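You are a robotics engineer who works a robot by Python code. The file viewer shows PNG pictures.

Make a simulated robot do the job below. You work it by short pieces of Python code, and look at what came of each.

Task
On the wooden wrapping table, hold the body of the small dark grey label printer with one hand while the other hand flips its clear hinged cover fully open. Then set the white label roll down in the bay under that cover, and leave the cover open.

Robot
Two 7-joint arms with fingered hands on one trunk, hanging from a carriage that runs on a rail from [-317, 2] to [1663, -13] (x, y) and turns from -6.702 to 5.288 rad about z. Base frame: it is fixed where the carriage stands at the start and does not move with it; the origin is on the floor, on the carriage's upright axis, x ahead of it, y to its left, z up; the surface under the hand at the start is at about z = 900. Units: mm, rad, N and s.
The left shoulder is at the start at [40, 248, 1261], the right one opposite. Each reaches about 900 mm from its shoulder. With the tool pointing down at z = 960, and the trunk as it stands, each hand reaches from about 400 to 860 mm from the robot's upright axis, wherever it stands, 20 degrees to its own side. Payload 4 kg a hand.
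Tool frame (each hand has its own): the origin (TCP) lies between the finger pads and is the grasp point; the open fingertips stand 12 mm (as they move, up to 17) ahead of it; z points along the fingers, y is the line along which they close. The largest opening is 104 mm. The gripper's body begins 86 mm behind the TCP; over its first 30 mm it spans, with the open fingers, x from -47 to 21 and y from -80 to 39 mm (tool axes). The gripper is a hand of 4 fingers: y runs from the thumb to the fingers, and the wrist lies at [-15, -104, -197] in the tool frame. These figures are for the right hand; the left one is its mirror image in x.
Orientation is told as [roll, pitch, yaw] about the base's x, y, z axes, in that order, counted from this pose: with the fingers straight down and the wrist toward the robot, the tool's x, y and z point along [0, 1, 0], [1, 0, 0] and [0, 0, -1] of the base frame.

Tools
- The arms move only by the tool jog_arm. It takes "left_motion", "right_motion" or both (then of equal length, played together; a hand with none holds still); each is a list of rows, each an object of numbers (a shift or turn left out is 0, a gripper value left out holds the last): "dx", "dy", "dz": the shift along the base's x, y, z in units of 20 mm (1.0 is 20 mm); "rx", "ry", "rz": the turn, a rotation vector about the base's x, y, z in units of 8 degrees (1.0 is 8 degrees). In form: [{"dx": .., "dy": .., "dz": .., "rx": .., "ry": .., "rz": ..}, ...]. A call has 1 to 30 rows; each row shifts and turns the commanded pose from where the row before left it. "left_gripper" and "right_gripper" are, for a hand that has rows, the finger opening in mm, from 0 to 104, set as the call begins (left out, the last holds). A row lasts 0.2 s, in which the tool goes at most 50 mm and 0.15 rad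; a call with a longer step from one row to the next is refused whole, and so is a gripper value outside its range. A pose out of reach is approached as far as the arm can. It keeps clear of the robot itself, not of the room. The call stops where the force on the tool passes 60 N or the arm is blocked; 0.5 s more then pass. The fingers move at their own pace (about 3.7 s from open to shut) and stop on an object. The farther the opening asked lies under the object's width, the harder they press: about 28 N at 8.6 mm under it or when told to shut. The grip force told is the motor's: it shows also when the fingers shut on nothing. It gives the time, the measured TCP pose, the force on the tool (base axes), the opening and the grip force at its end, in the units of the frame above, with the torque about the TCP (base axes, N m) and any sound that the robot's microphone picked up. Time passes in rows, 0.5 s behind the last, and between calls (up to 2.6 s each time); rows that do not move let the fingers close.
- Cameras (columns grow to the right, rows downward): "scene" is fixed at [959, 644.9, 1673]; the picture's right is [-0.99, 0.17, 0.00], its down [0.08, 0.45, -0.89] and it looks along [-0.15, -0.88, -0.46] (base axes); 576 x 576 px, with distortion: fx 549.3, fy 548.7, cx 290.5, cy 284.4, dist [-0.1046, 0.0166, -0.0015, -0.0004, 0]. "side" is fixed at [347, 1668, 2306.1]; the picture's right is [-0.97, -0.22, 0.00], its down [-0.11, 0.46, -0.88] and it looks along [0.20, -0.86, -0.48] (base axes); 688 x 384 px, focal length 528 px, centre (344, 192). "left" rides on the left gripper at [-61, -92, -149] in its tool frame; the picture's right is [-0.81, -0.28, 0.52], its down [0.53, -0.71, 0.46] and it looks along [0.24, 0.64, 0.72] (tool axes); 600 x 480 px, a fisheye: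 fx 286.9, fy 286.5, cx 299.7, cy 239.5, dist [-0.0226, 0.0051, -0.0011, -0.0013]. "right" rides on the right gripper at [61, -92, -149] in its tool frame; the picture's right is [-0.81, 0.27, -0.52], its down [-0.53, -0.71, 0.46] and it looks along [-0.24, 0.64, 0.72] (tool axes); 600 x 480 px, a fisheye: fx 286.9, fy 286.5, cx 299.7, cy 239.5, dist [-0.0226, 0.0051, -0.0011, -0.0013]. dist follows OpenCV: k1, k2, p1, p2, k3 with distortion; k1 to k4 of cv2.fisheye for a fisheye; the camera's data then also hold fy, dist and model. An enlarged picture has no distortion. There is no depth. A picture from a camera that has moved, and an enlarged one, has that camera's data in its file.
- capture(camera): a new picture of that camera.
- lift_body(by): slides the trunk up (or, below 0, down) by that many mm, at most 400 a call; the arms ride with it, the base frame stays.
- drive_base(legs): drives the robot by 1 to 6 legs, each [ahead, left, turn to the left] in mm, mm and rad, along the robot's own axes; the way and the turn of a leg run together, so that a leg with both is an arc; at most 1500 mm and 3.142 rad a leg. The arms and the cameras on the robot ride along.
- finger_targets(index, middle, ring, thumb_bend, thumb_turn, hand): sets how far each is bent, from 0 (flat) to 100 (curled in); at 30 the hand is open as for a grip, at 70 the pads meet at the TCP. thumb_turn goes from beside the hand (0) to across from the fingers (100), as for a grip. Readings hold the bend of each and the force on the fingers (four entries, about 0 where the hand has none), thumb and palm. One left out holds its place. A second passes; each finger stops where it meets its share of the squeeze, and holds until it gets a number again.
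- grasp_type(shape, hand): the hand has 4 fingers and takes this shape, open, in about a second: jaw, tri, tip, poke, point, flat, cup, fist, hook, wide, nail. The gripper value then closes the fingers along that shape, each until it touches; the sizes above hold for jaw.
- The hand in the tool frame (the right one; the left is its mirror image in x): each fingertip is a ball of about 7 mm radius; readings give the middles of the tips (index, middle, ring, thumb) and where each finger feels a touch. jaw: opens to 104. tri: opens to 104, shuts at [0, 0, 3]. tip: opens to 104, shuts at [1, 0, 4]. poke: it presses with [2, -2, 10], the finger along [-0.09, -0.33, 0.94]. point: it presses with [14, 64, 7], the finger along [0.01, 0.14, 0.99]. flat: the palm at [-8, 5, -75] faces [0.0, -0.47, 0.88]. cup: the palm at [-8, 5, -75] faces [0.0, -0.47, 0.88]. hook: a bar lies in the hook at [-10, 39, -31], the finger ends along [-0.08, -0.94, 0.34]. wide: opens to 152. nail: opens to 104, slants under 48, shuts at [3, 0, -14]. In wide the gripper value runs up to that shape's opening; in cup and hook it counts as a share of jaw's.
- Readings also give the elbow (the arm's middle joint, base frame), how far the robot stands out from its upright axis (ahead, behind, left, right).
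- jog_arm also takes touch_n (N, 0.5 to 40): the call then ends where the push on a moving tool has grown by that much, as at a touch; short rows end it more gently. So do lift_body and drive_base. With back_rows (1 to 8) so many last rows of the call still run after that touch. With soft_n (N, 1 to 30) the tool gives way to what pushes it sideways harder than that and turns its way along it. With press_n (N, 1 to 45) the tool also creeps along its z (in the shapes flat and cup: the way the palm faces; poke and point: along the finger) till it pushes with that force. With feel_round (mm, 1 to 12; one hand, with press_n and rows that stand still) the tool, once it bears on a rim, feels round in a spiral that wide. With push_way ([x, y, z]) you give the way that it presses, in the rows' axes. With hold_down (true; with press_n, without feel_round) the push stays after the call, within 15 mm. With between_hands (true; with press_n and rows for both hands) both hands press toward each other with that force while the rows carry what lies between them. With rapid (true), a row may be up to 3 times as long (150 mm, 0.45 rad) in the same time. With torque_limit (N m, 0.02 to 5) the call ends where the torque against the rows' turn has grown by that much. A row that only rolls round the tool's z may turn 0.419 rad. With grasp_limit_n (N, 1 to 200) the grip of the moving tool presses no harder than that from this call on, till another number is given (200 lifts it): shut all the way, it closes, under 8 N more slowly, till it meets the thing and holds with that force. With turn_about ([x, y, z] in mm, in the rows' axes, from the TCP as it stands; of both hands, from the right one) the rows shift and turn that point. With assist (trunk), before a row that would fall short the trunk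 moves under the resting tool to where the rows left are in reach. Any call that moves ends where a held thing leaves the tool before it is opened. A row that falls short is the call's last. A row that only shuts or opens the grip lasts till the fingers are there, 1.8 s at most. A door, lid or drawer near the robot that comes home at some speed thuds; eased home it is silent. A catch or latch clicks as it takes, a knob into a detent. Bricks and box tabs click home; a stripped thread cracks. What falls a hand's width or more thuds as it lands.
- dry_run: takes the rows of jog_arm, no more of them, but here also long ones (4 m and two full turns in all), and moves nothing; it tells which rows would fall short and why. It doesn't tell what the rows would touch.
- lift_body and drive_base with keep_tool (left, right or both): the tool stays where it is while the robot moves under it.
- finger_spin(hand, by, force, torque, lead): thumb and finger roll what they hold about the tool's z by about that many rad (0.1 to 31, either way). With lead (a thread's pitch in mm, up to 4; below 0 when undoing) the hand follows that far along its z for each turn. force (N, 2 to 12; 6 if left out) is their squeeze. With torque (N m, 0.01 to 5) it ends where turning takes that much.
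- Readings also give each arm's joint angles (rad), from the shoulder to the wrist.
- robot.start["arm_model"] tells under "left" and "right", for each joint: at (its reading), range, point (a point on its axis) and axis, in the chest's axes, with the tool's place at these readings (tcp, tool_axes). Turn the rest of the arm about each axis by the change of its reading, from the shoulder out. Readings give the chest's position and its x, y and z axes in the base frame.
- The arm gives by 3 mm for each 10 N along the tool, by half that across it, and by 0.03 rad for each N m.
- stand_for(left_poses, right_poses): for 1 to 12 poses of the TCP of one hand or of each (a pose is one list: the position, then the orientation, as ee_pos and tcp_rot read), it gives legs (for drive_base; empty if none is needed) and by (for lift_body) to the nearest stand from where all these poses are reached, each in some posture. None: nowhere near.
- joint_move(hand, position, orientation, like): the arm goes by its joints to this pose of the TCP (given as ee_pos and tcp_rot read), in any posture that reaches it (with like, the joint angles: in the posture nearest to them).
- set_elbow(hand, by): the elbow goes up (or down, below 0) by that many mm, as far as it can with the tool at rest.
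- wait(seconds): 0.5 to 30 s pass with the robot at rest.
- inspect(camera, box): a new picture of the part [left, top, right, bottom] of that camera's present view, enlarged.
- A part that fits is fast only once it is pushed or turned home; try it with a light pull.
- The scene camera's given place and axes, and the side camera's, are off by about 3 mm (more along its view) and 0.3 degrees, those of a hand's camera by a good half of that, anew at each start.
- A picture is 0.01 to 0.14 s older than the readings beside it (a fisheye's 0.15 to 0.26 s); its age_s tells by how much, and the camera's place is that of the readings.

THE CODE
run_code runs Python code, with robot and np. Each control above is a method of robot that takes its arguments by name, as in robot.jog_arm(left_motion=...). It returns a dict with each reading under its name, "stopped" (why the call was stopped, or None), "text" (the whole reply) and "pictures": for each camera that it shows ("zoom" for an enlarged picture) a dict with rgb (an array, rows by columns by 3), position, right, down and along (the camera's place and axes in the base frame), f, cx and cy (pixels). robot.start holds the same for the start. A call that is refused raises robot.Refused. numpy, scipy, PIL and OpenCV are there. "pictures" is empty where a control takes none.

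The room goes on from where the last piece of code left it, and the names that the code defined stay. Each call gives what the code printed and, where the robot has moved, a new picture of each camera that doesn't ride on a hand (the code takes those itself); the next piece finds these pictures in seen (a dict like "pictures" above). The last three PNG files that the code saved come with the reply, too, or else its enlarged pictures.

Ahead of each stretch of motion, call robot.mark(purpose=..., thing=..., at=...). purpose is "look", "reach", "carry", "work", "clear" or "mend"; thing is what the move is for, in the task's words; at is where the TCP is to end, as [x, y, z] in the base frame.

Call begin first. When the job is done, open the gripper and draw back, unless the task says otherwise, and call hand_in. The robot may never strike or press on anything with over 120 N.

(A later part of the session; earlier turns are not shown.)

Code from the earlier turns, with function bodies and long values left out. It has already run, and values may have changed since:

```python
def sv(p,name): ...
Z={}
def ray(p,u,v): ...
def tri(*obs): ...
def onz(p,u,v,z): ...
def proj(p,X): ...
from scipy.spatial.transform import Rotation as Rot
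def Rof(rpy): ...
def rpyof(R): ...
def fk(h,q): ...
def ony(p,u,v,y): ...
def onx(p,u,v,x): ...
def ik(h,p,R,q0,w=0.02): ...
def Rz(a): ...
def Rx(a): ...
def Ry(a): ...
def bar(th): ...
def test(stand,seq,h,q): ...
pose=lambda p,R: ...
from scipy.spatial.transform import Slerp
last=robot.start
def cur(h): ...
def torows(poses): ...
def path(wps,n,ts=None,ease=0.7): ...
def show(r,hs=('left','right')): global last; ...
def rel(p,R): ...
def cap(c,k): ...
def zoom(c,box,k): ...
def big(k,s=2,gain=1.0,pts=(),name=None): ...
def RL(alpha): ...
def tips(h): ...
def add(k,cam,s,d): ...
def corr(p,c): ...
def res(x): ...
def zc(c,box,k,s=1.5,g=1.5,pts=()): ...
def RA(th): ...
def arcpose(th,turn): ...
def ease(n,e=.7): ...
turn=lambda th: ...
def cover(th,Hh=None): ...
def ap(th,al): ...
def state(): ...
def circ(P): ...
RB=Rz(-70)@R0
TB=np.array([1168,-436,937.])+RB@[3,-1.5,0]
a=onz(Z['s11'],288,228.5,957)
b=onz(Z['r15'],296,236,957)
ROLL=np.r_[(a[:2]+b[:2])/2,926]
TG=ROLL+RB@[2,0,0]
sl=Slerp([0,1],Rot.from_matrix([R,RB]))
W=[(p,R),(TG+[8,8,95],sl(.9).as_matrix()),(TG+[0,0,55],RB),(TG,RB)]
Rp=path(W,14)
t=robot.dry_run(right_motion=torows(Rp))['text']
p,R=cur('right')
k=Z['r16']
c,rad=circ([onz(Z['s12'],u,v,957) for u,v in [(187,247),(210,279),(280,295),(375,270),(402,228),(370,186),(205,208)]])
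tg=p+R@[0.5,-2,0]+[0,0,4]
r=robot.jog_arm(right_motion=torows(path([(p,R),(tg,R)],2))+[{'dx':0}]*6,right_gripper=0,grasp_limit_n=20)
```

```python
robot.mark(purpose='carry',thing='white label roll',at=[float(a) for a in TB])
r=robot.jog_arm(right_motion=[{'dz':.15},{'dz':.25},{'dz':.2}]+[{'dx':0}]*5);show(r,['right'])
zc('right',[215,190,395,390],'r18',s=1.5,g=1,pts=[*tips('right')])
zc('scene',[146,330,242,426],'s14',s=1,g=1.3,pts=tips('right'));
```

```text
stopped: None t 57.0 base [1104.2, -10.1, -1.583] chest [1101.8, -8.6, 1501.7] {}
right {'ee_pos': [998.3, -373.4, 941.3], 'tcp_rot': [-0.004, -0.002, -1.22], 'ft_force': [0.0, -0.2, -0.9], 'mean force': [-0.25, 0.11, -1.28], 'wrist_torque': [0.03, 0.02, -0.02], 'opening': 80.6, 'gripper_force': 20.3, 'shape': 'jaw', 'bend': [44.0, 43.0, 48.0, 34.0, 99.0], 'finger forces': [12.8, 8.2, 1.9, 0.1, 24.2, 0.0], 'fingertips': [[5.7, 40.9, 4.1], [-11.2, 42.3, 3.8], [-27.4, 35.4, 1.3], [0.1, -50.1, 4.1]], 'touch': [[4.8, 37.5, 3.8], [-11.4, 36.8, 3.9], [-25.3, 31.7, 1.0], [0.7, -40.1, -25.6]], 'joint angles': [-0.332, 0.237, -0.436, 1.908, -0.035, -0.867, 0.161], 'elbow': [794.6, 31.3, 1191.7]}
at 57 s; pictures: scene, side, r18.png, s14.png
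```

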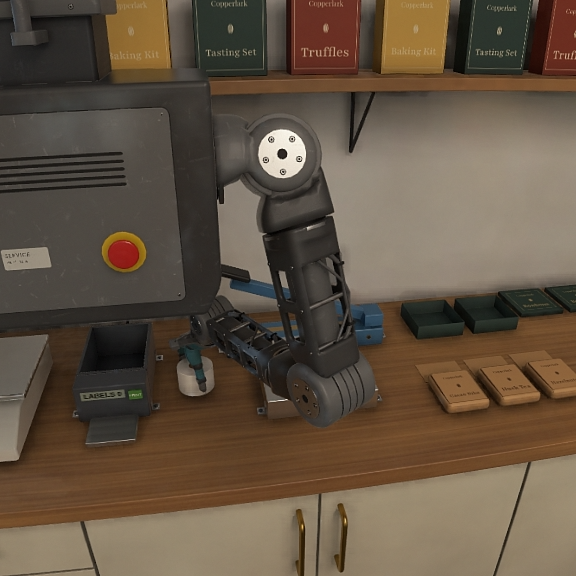

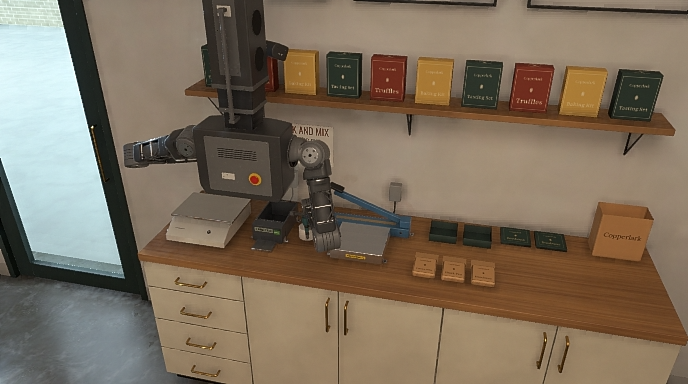

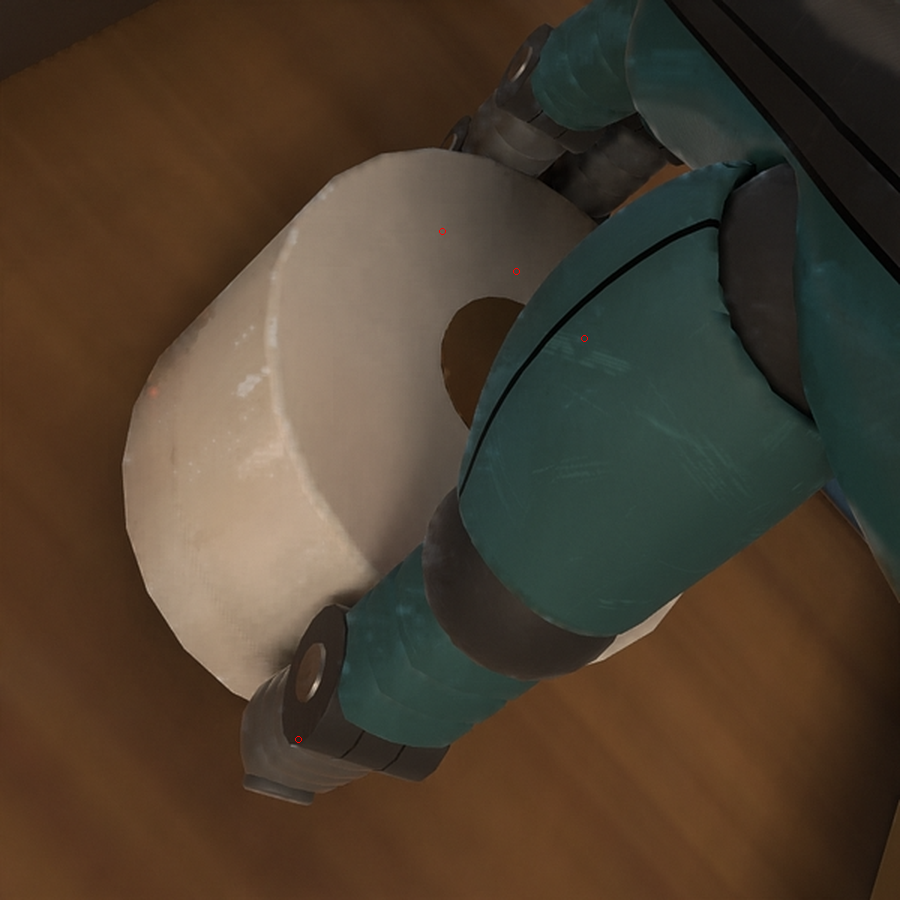

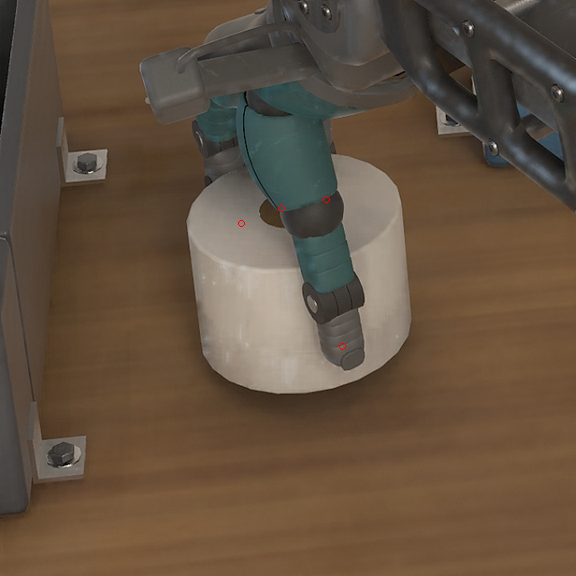

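```python
p,R=cur('right')
TB=np.array([1168,-436,939.])+RB@[1.5,1.5,0]
W=[(p,R),(p+[6,-2,62],RB),([1045,-390,1040],RB),([1110,-414,1046],RB),(TB+[-8,3,96],RB),(TB+[0,0,65],RB),(TB+[0,0,14],RB)]
Rp=path(W,22)
t=robot.dry_run(right_motion=torows(Rp))['text'];print(t)
if t.startswith('every row'):
    robot.mark(purpose='carry',thing='white label roll',at=[float(a) for a in TB])
    r=robot.jog_arm(right_motion=torows(Rp));show(r,['right'])
    if r['stopped'] is None and np.linalg.norm(r['right_ft_force'])<5:
        r=robot.jog_arm(right_motion=[{'dz':-.17}]*8,touch_n=3);show(r,['right'])
cap('left','l18');cap('right','r19');zc('scene',[60,300,200,440],'s15',s=1.2);
```

```text
every row is in reach
right fingertips at the last pose, as now bent (base frame): [[1190.0, -473.0, 949.0], [1174.0, -479.0, 949.0], [1157.0, -479.0, 952.0], [1153.0, -389.0, 949.0]]
stopped: None t 61.8 base [1104.2, -10.1, -1.583] chest [1101.8, -8.6, 1502.1] {}
right {'ee_pos': [1171.7, -435.9, 952.9], 'tcp_rot': [0.009, 0.001, -1.219], 'ft_force': [0.5, 0.3, -1.0], 'wrist_torque': [0.0, 0.0, 0.0], 'opening': 80.1, 'gripper_force': 20.4, 'shape': 'jaw', 'bend': [44.0, 44.0, 48.0, 35.0, 99.0], 'finger forces': [12.8, 7.5, 1.4, 0.0, 22.2, 0.0], 'fingertips': [[5.7, 40.9, 4.1], [-11.3, 41.2, 4.8], [-27.4, 35.4, 1.3], [0.1, -50.1, 4.1]], 'touch': [[4.4, 36.9, 4.1], [-10.2, 37.0, 5.1], [-24.9, 31.0, 0.5], [0.7, -40.7, -25.7]], 'joint angles': [0.204, 0.112, -0.962, 1.525, -0.159, -1.025, 0.698], 'elbow': [842.0, -129.8, 1188.6]}
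stopped: stopped in row 6 (right hand): the force on the tool changed by as much as was asked; the commanded pose now lies on the row's line, as far along as the tool got t 63.5 base [1104.2, -10.1, -1.583] chest [1101.8, -8.6, 1502.1] {}
right {'ee_pos': [1171.5, -436.9, 939.9], 'tcp_rot': [0.008, 0.001, -1.219], 'ft_force': [-1.0, -0.4, -1.5], 'wrist_torque': [-0.01, 0.01, -0.04], 'opening': 79.5, 'gripper_force': 20.3, 'shape': 'jaw', 'bend': [44.0, 44.0, 48.0, 35.0, 99.0], 'finger forces': [12.7, 7.3, 1.5, 0.0, 22.2, 0.0], 'fingertips': [[6.2, 40.7, 4.7], [-11.3, 41.2, 4.8], [-27.4, 35.4, 1.3], [0.1, -50.1, 4.1]], 'touch': [[5.4, 35.4, 4.2], [-10.0, 35.8, 5.3], [-25.4, 30.8, -0.3], [0.7, -39.6, -25.6]], 'joint angles': [0.201, 0.105, -0.962, 1.484, -0.171, -0.986, 0.705], 'elbow': [844.8, -130.3, 1186.7]}
at 64 s; pictures: scene, side, l18.png, r19.png, s15.png
```

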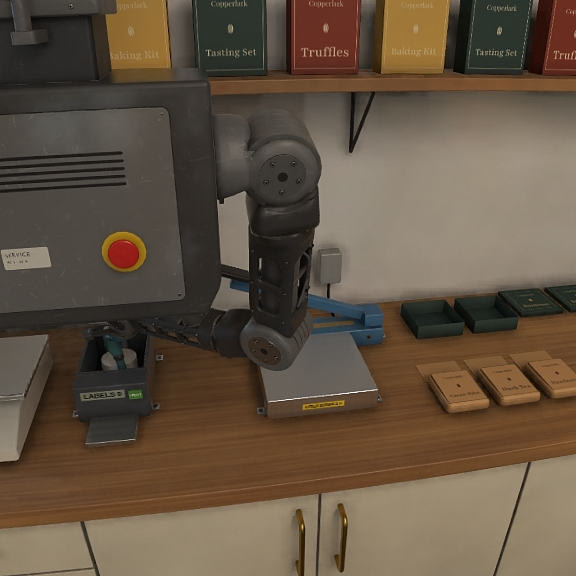

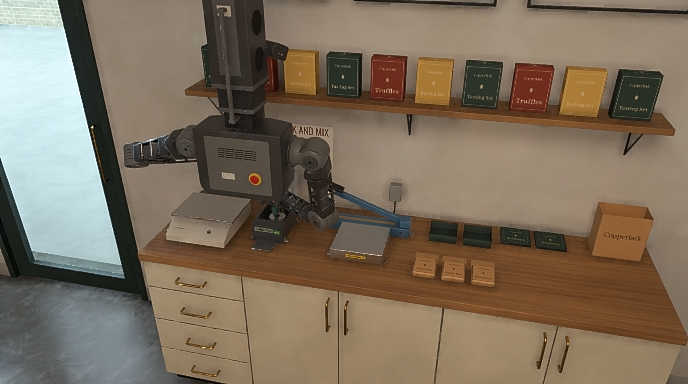

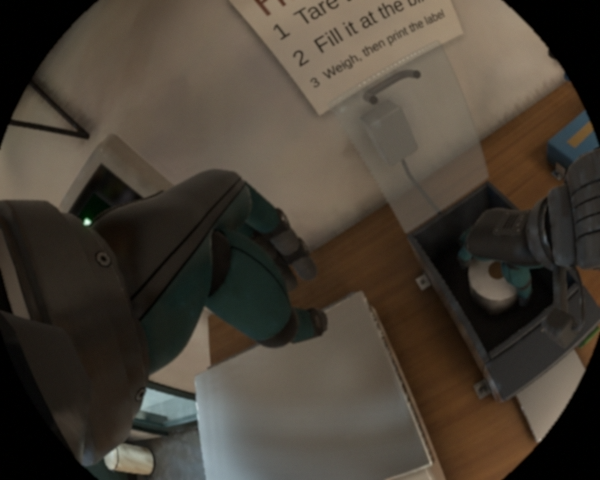

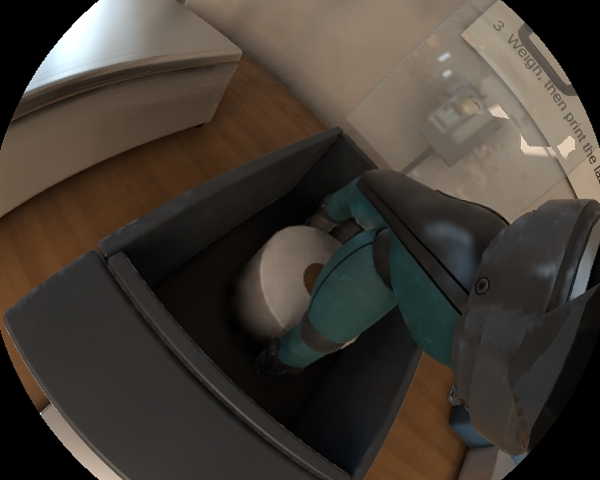

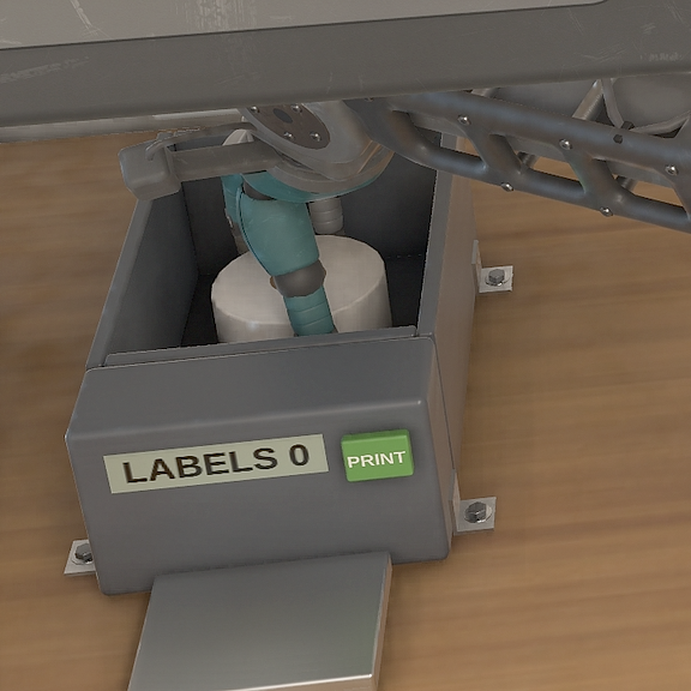

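```python
END=[1075,-310,1110]
robot.mark(purpose='clear',thing='white label roll',at=END)
r=robot.jog_arm(right_motion=[{'dz':-.04}]+[{'dx':0}]*3,right_gripper=101);show(r,['right'])
if r['stopped'] is None and r['right_opening']>94 and max(r['right_finger forces'])<1.5:
    p,R=cur('right')
    Rp=path([(p,R),(p+[0,1,45],R),(p+[-4,6,100],R),([1130,-380,1090],R),(END,R)],14)
    t=robot.dry_run(right_motion=torows(Rp))['text'];print(t)
    if t.startswith('every row'):
        r=robot.jog_arm(right_motion=torows(Rp));show(r)
cap('left','l19');zc('right',[300,40,520,260],'r20',s=1.5,g=1,pts=cover(99));zc('scene',[60,300,200,440],'s16',s=1.2);
```

```text
stopped: None t 65.2 base [1104.2, -10.1, -1.583] chest [1101.8, -8.6, 1502.1] {}
right {'ee_pos': [1170.8, -436.0, 938.9], 'tcp_rot': [0.008, 0.001, -1.219], 'ft_force': [0.4, 0.5, -0.5], 'mean force': [-0.08, 0.32, 0.33], 'wrist_torque': [-0.04, 0.0, 0.01], 'opening': 96.1, 'gripper_force': 0.0, 'shape': 'jaw', 'bend': [31.0, 31.0, 31.0, 35.0, 97.0], 'finger forces': [0.0, 0.0, 0.0, 0.0, 0.0, 0.0], 'fingertips': [[6.1, 58.8, 3.3], [-11.2, 57.4, 4.0], [-27.5, 57.9, 1.0], [-0.6, -58.6, 2.6]], 'joint angles': [0.201, 0.105, -0.962, 1.48, -0.171, -0.984, 0.707], 'elbow': [844.8, -130.3, 1186.7]}
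every row is in reach
right fingertips at the last pose, as now bent (base frame): [[1100.0, -363.0, 1107.0], [1084.0, -369.0, 1106.0], [1069.0, -374.0, 1110.0], [1055.0, -256.0, 1108.0]]
stopped: None t 68.5 base [1104.2, -10.1, -1.583] chest [1101.9, -8.7, 1502.2] {}
left {'ee_pos': [1336.5, -414.2, 1167.9], 'tcp_rot': [0.0, -0.104, -1.581], 'ft_force': [-0.5, -0.1, -0.3], 'wrist_torque': [0.0, -0.01, 0.01], 'opening': 21.7, 'gripper_force': 0.0, 'shape': 'jaw', 'bend': [62.0, 62.0, 62.0, 62.0, 100.0], 'finger forces': [0.0, 0.0, 0.0, 0.0, 0.1, 0.1], 'fingertips': [[-6.3, 17.9, 3.8], [10.9, 18.6, 3.9], [27.1, 17.7, 0.4], [-0.1, -19.2, 2.8]], 'joint angles': [0.23, 1.243, -0.756, 2.473, 0.278, -1.21, 1.225], 'elbow': [1651.5, -103.1, 1386.0]}
right {'ee_pos': [1074.7, -311.9, 1109.7], 'tcp_rot': [0.002, 0.0, -1.219], 'ft_force': [-0.3, 0.3, -0.3], 'wrist_torque': [0.02, 0.04, -0.02], 'opening': 96.0, 'gripper_force': 0.0, 'shape': 'jaw', 'bend': [31.0, 31.0, 31.0, 35.0, 97.0], 'finger forces': [0.0, 0.0, 0.1, 0.1, 0.0, 0.0], 'fingertips': [[6.1, 58.8, 3.3], [-11.2, 57.4, 4.0], [-27.5, 57.9, 1.0], [-0.6, -58.6, 2.6]], 'joint angles': [-0.049, 0.454, -0.92, 2.377, -0.157, -1.459, 0.654], 'elbow': [734.7, -49.9, 1198.5]}
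at 68 s; pictures: scene, side, l19.png, r20.png, s16.png
```

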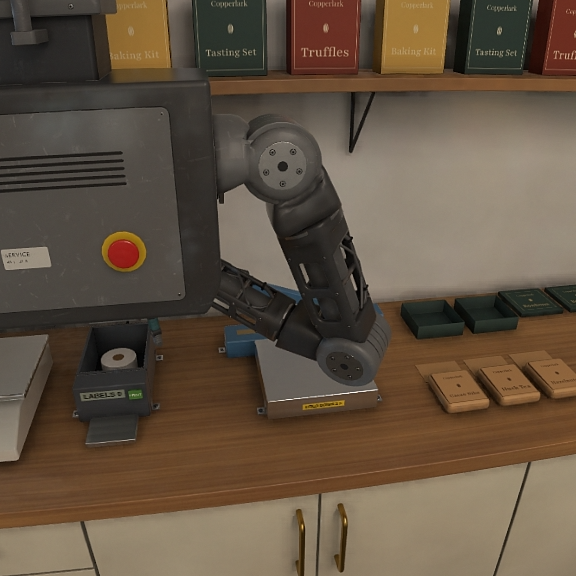

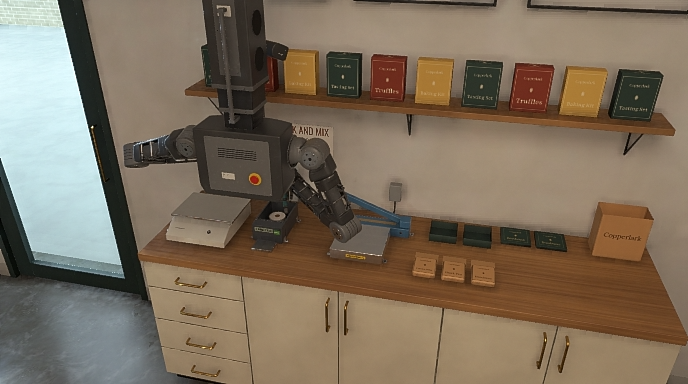

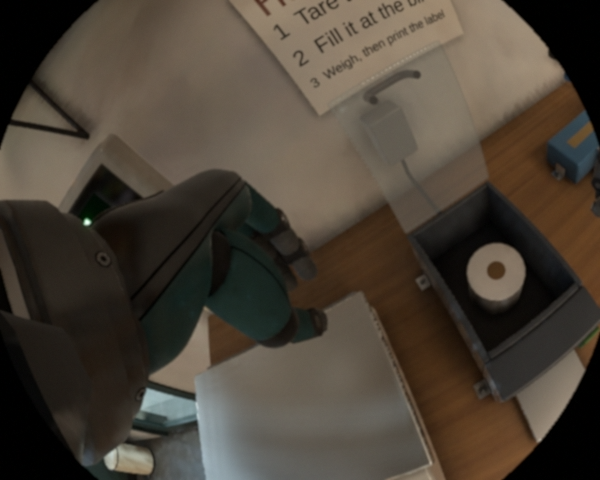

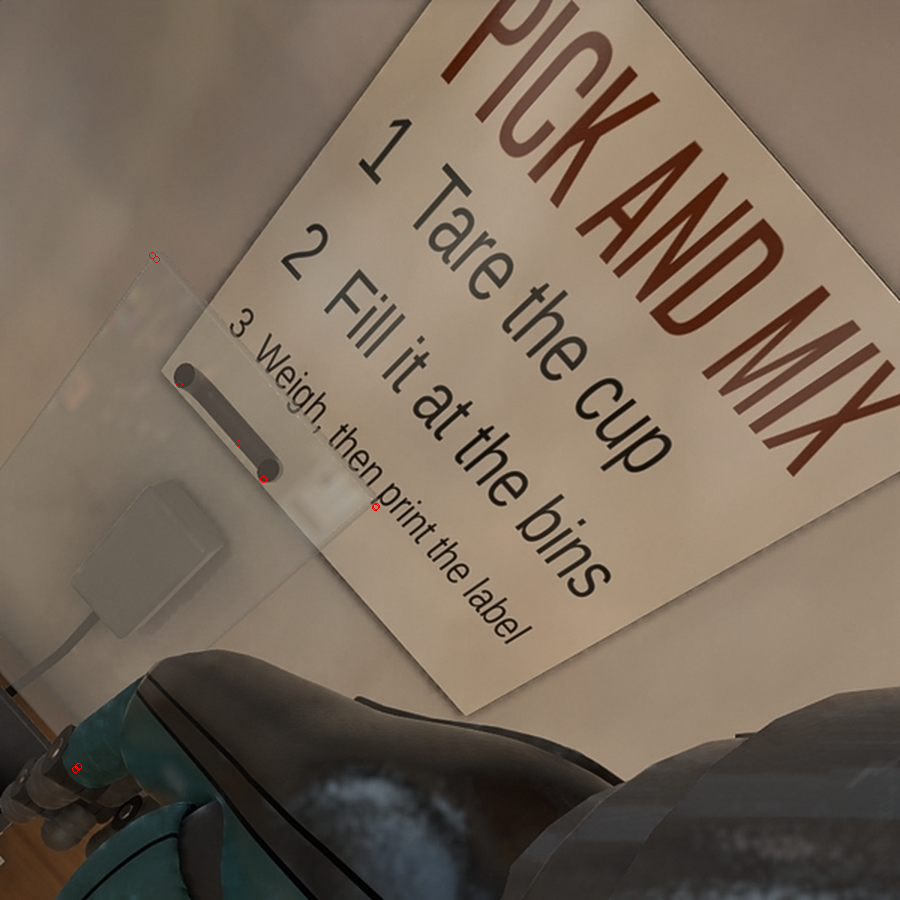

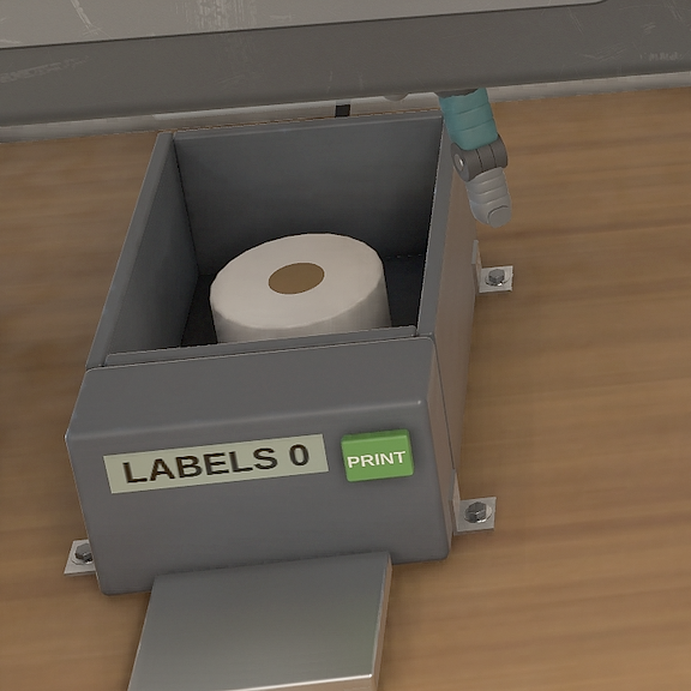

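```python
robot.mark(purpose='clear',thing='clear hinged cover',at=last['left_ee_pos'])
r=robot.jog_arm(left_motion=[{'dx':0}],left_gripper=80);show(r,['left']);cap('left','l20');
```

```text
stopped: None t 69.3 base [1104.2, -10.1, -1.583] chest [1101.8, -8.6, 1502.2] {}
left {'ee_pos': [1336.4, -414.2, 1167.9], 'tcp_rot': [0.0, -0.104, -1.581], 'ft_force': [-0.3, -0.1, -0.4], 'mean force': [0.02, 0.24, -0.01], 'wrist_torque': [0.03, 0.0, -0.02], 'opening': 79.8, 'gripper_force': 0.0, 'shape': 'jaw', 'bend': [40.0, 39.0, 40.0, 39.0, 99.0], 'finger forces': [0.1, 0.0, 0.0, 0.0, 0.0, 0.0], 'fingertips': [[-5.7, 47.2, 4.3], [11.5, 46.5, 4.0], [27.0, 47.8, 1.2], [1.3, -48.6, 2.5]], 'joint angles': [0.23, 1.243, -0.756, 2.473, 0.278, -1.21, 1.225], 'elbow': [1651.5, -103.1, 1386.0]}
at 69 s; pictures: scene, side, l20.png
```

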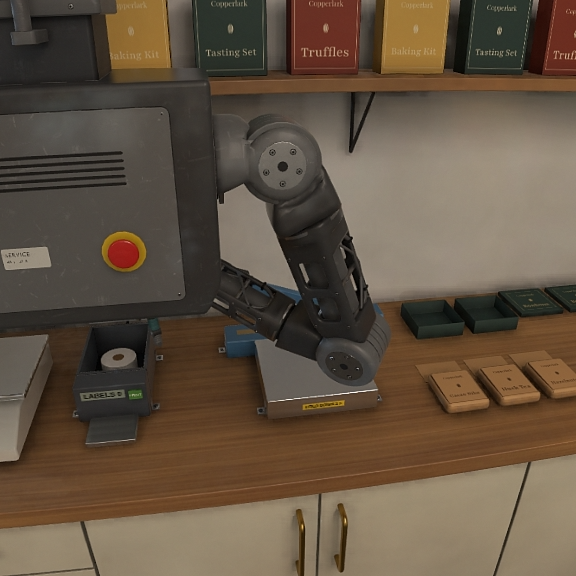

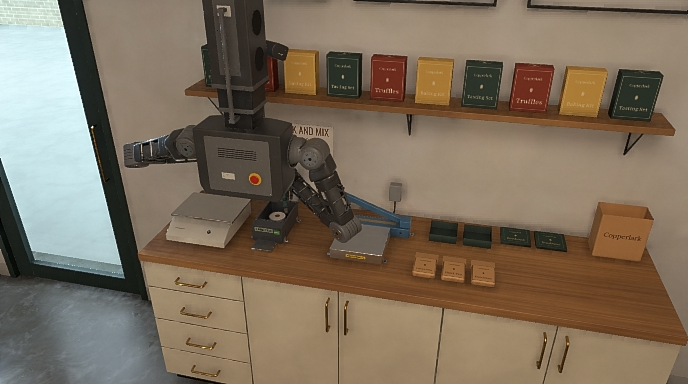

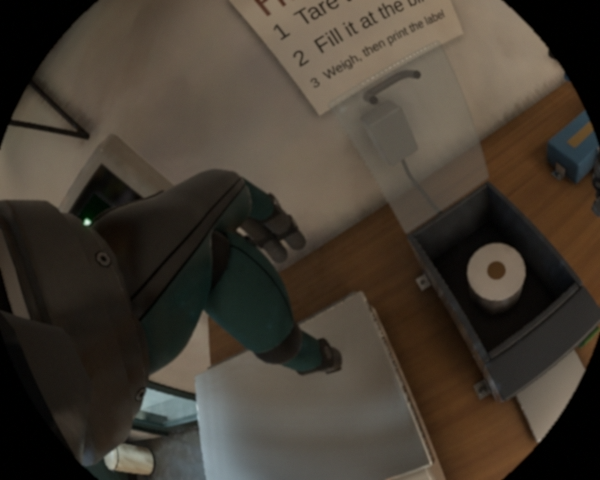

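Request:
hand_in()

```text
Handed in.
```

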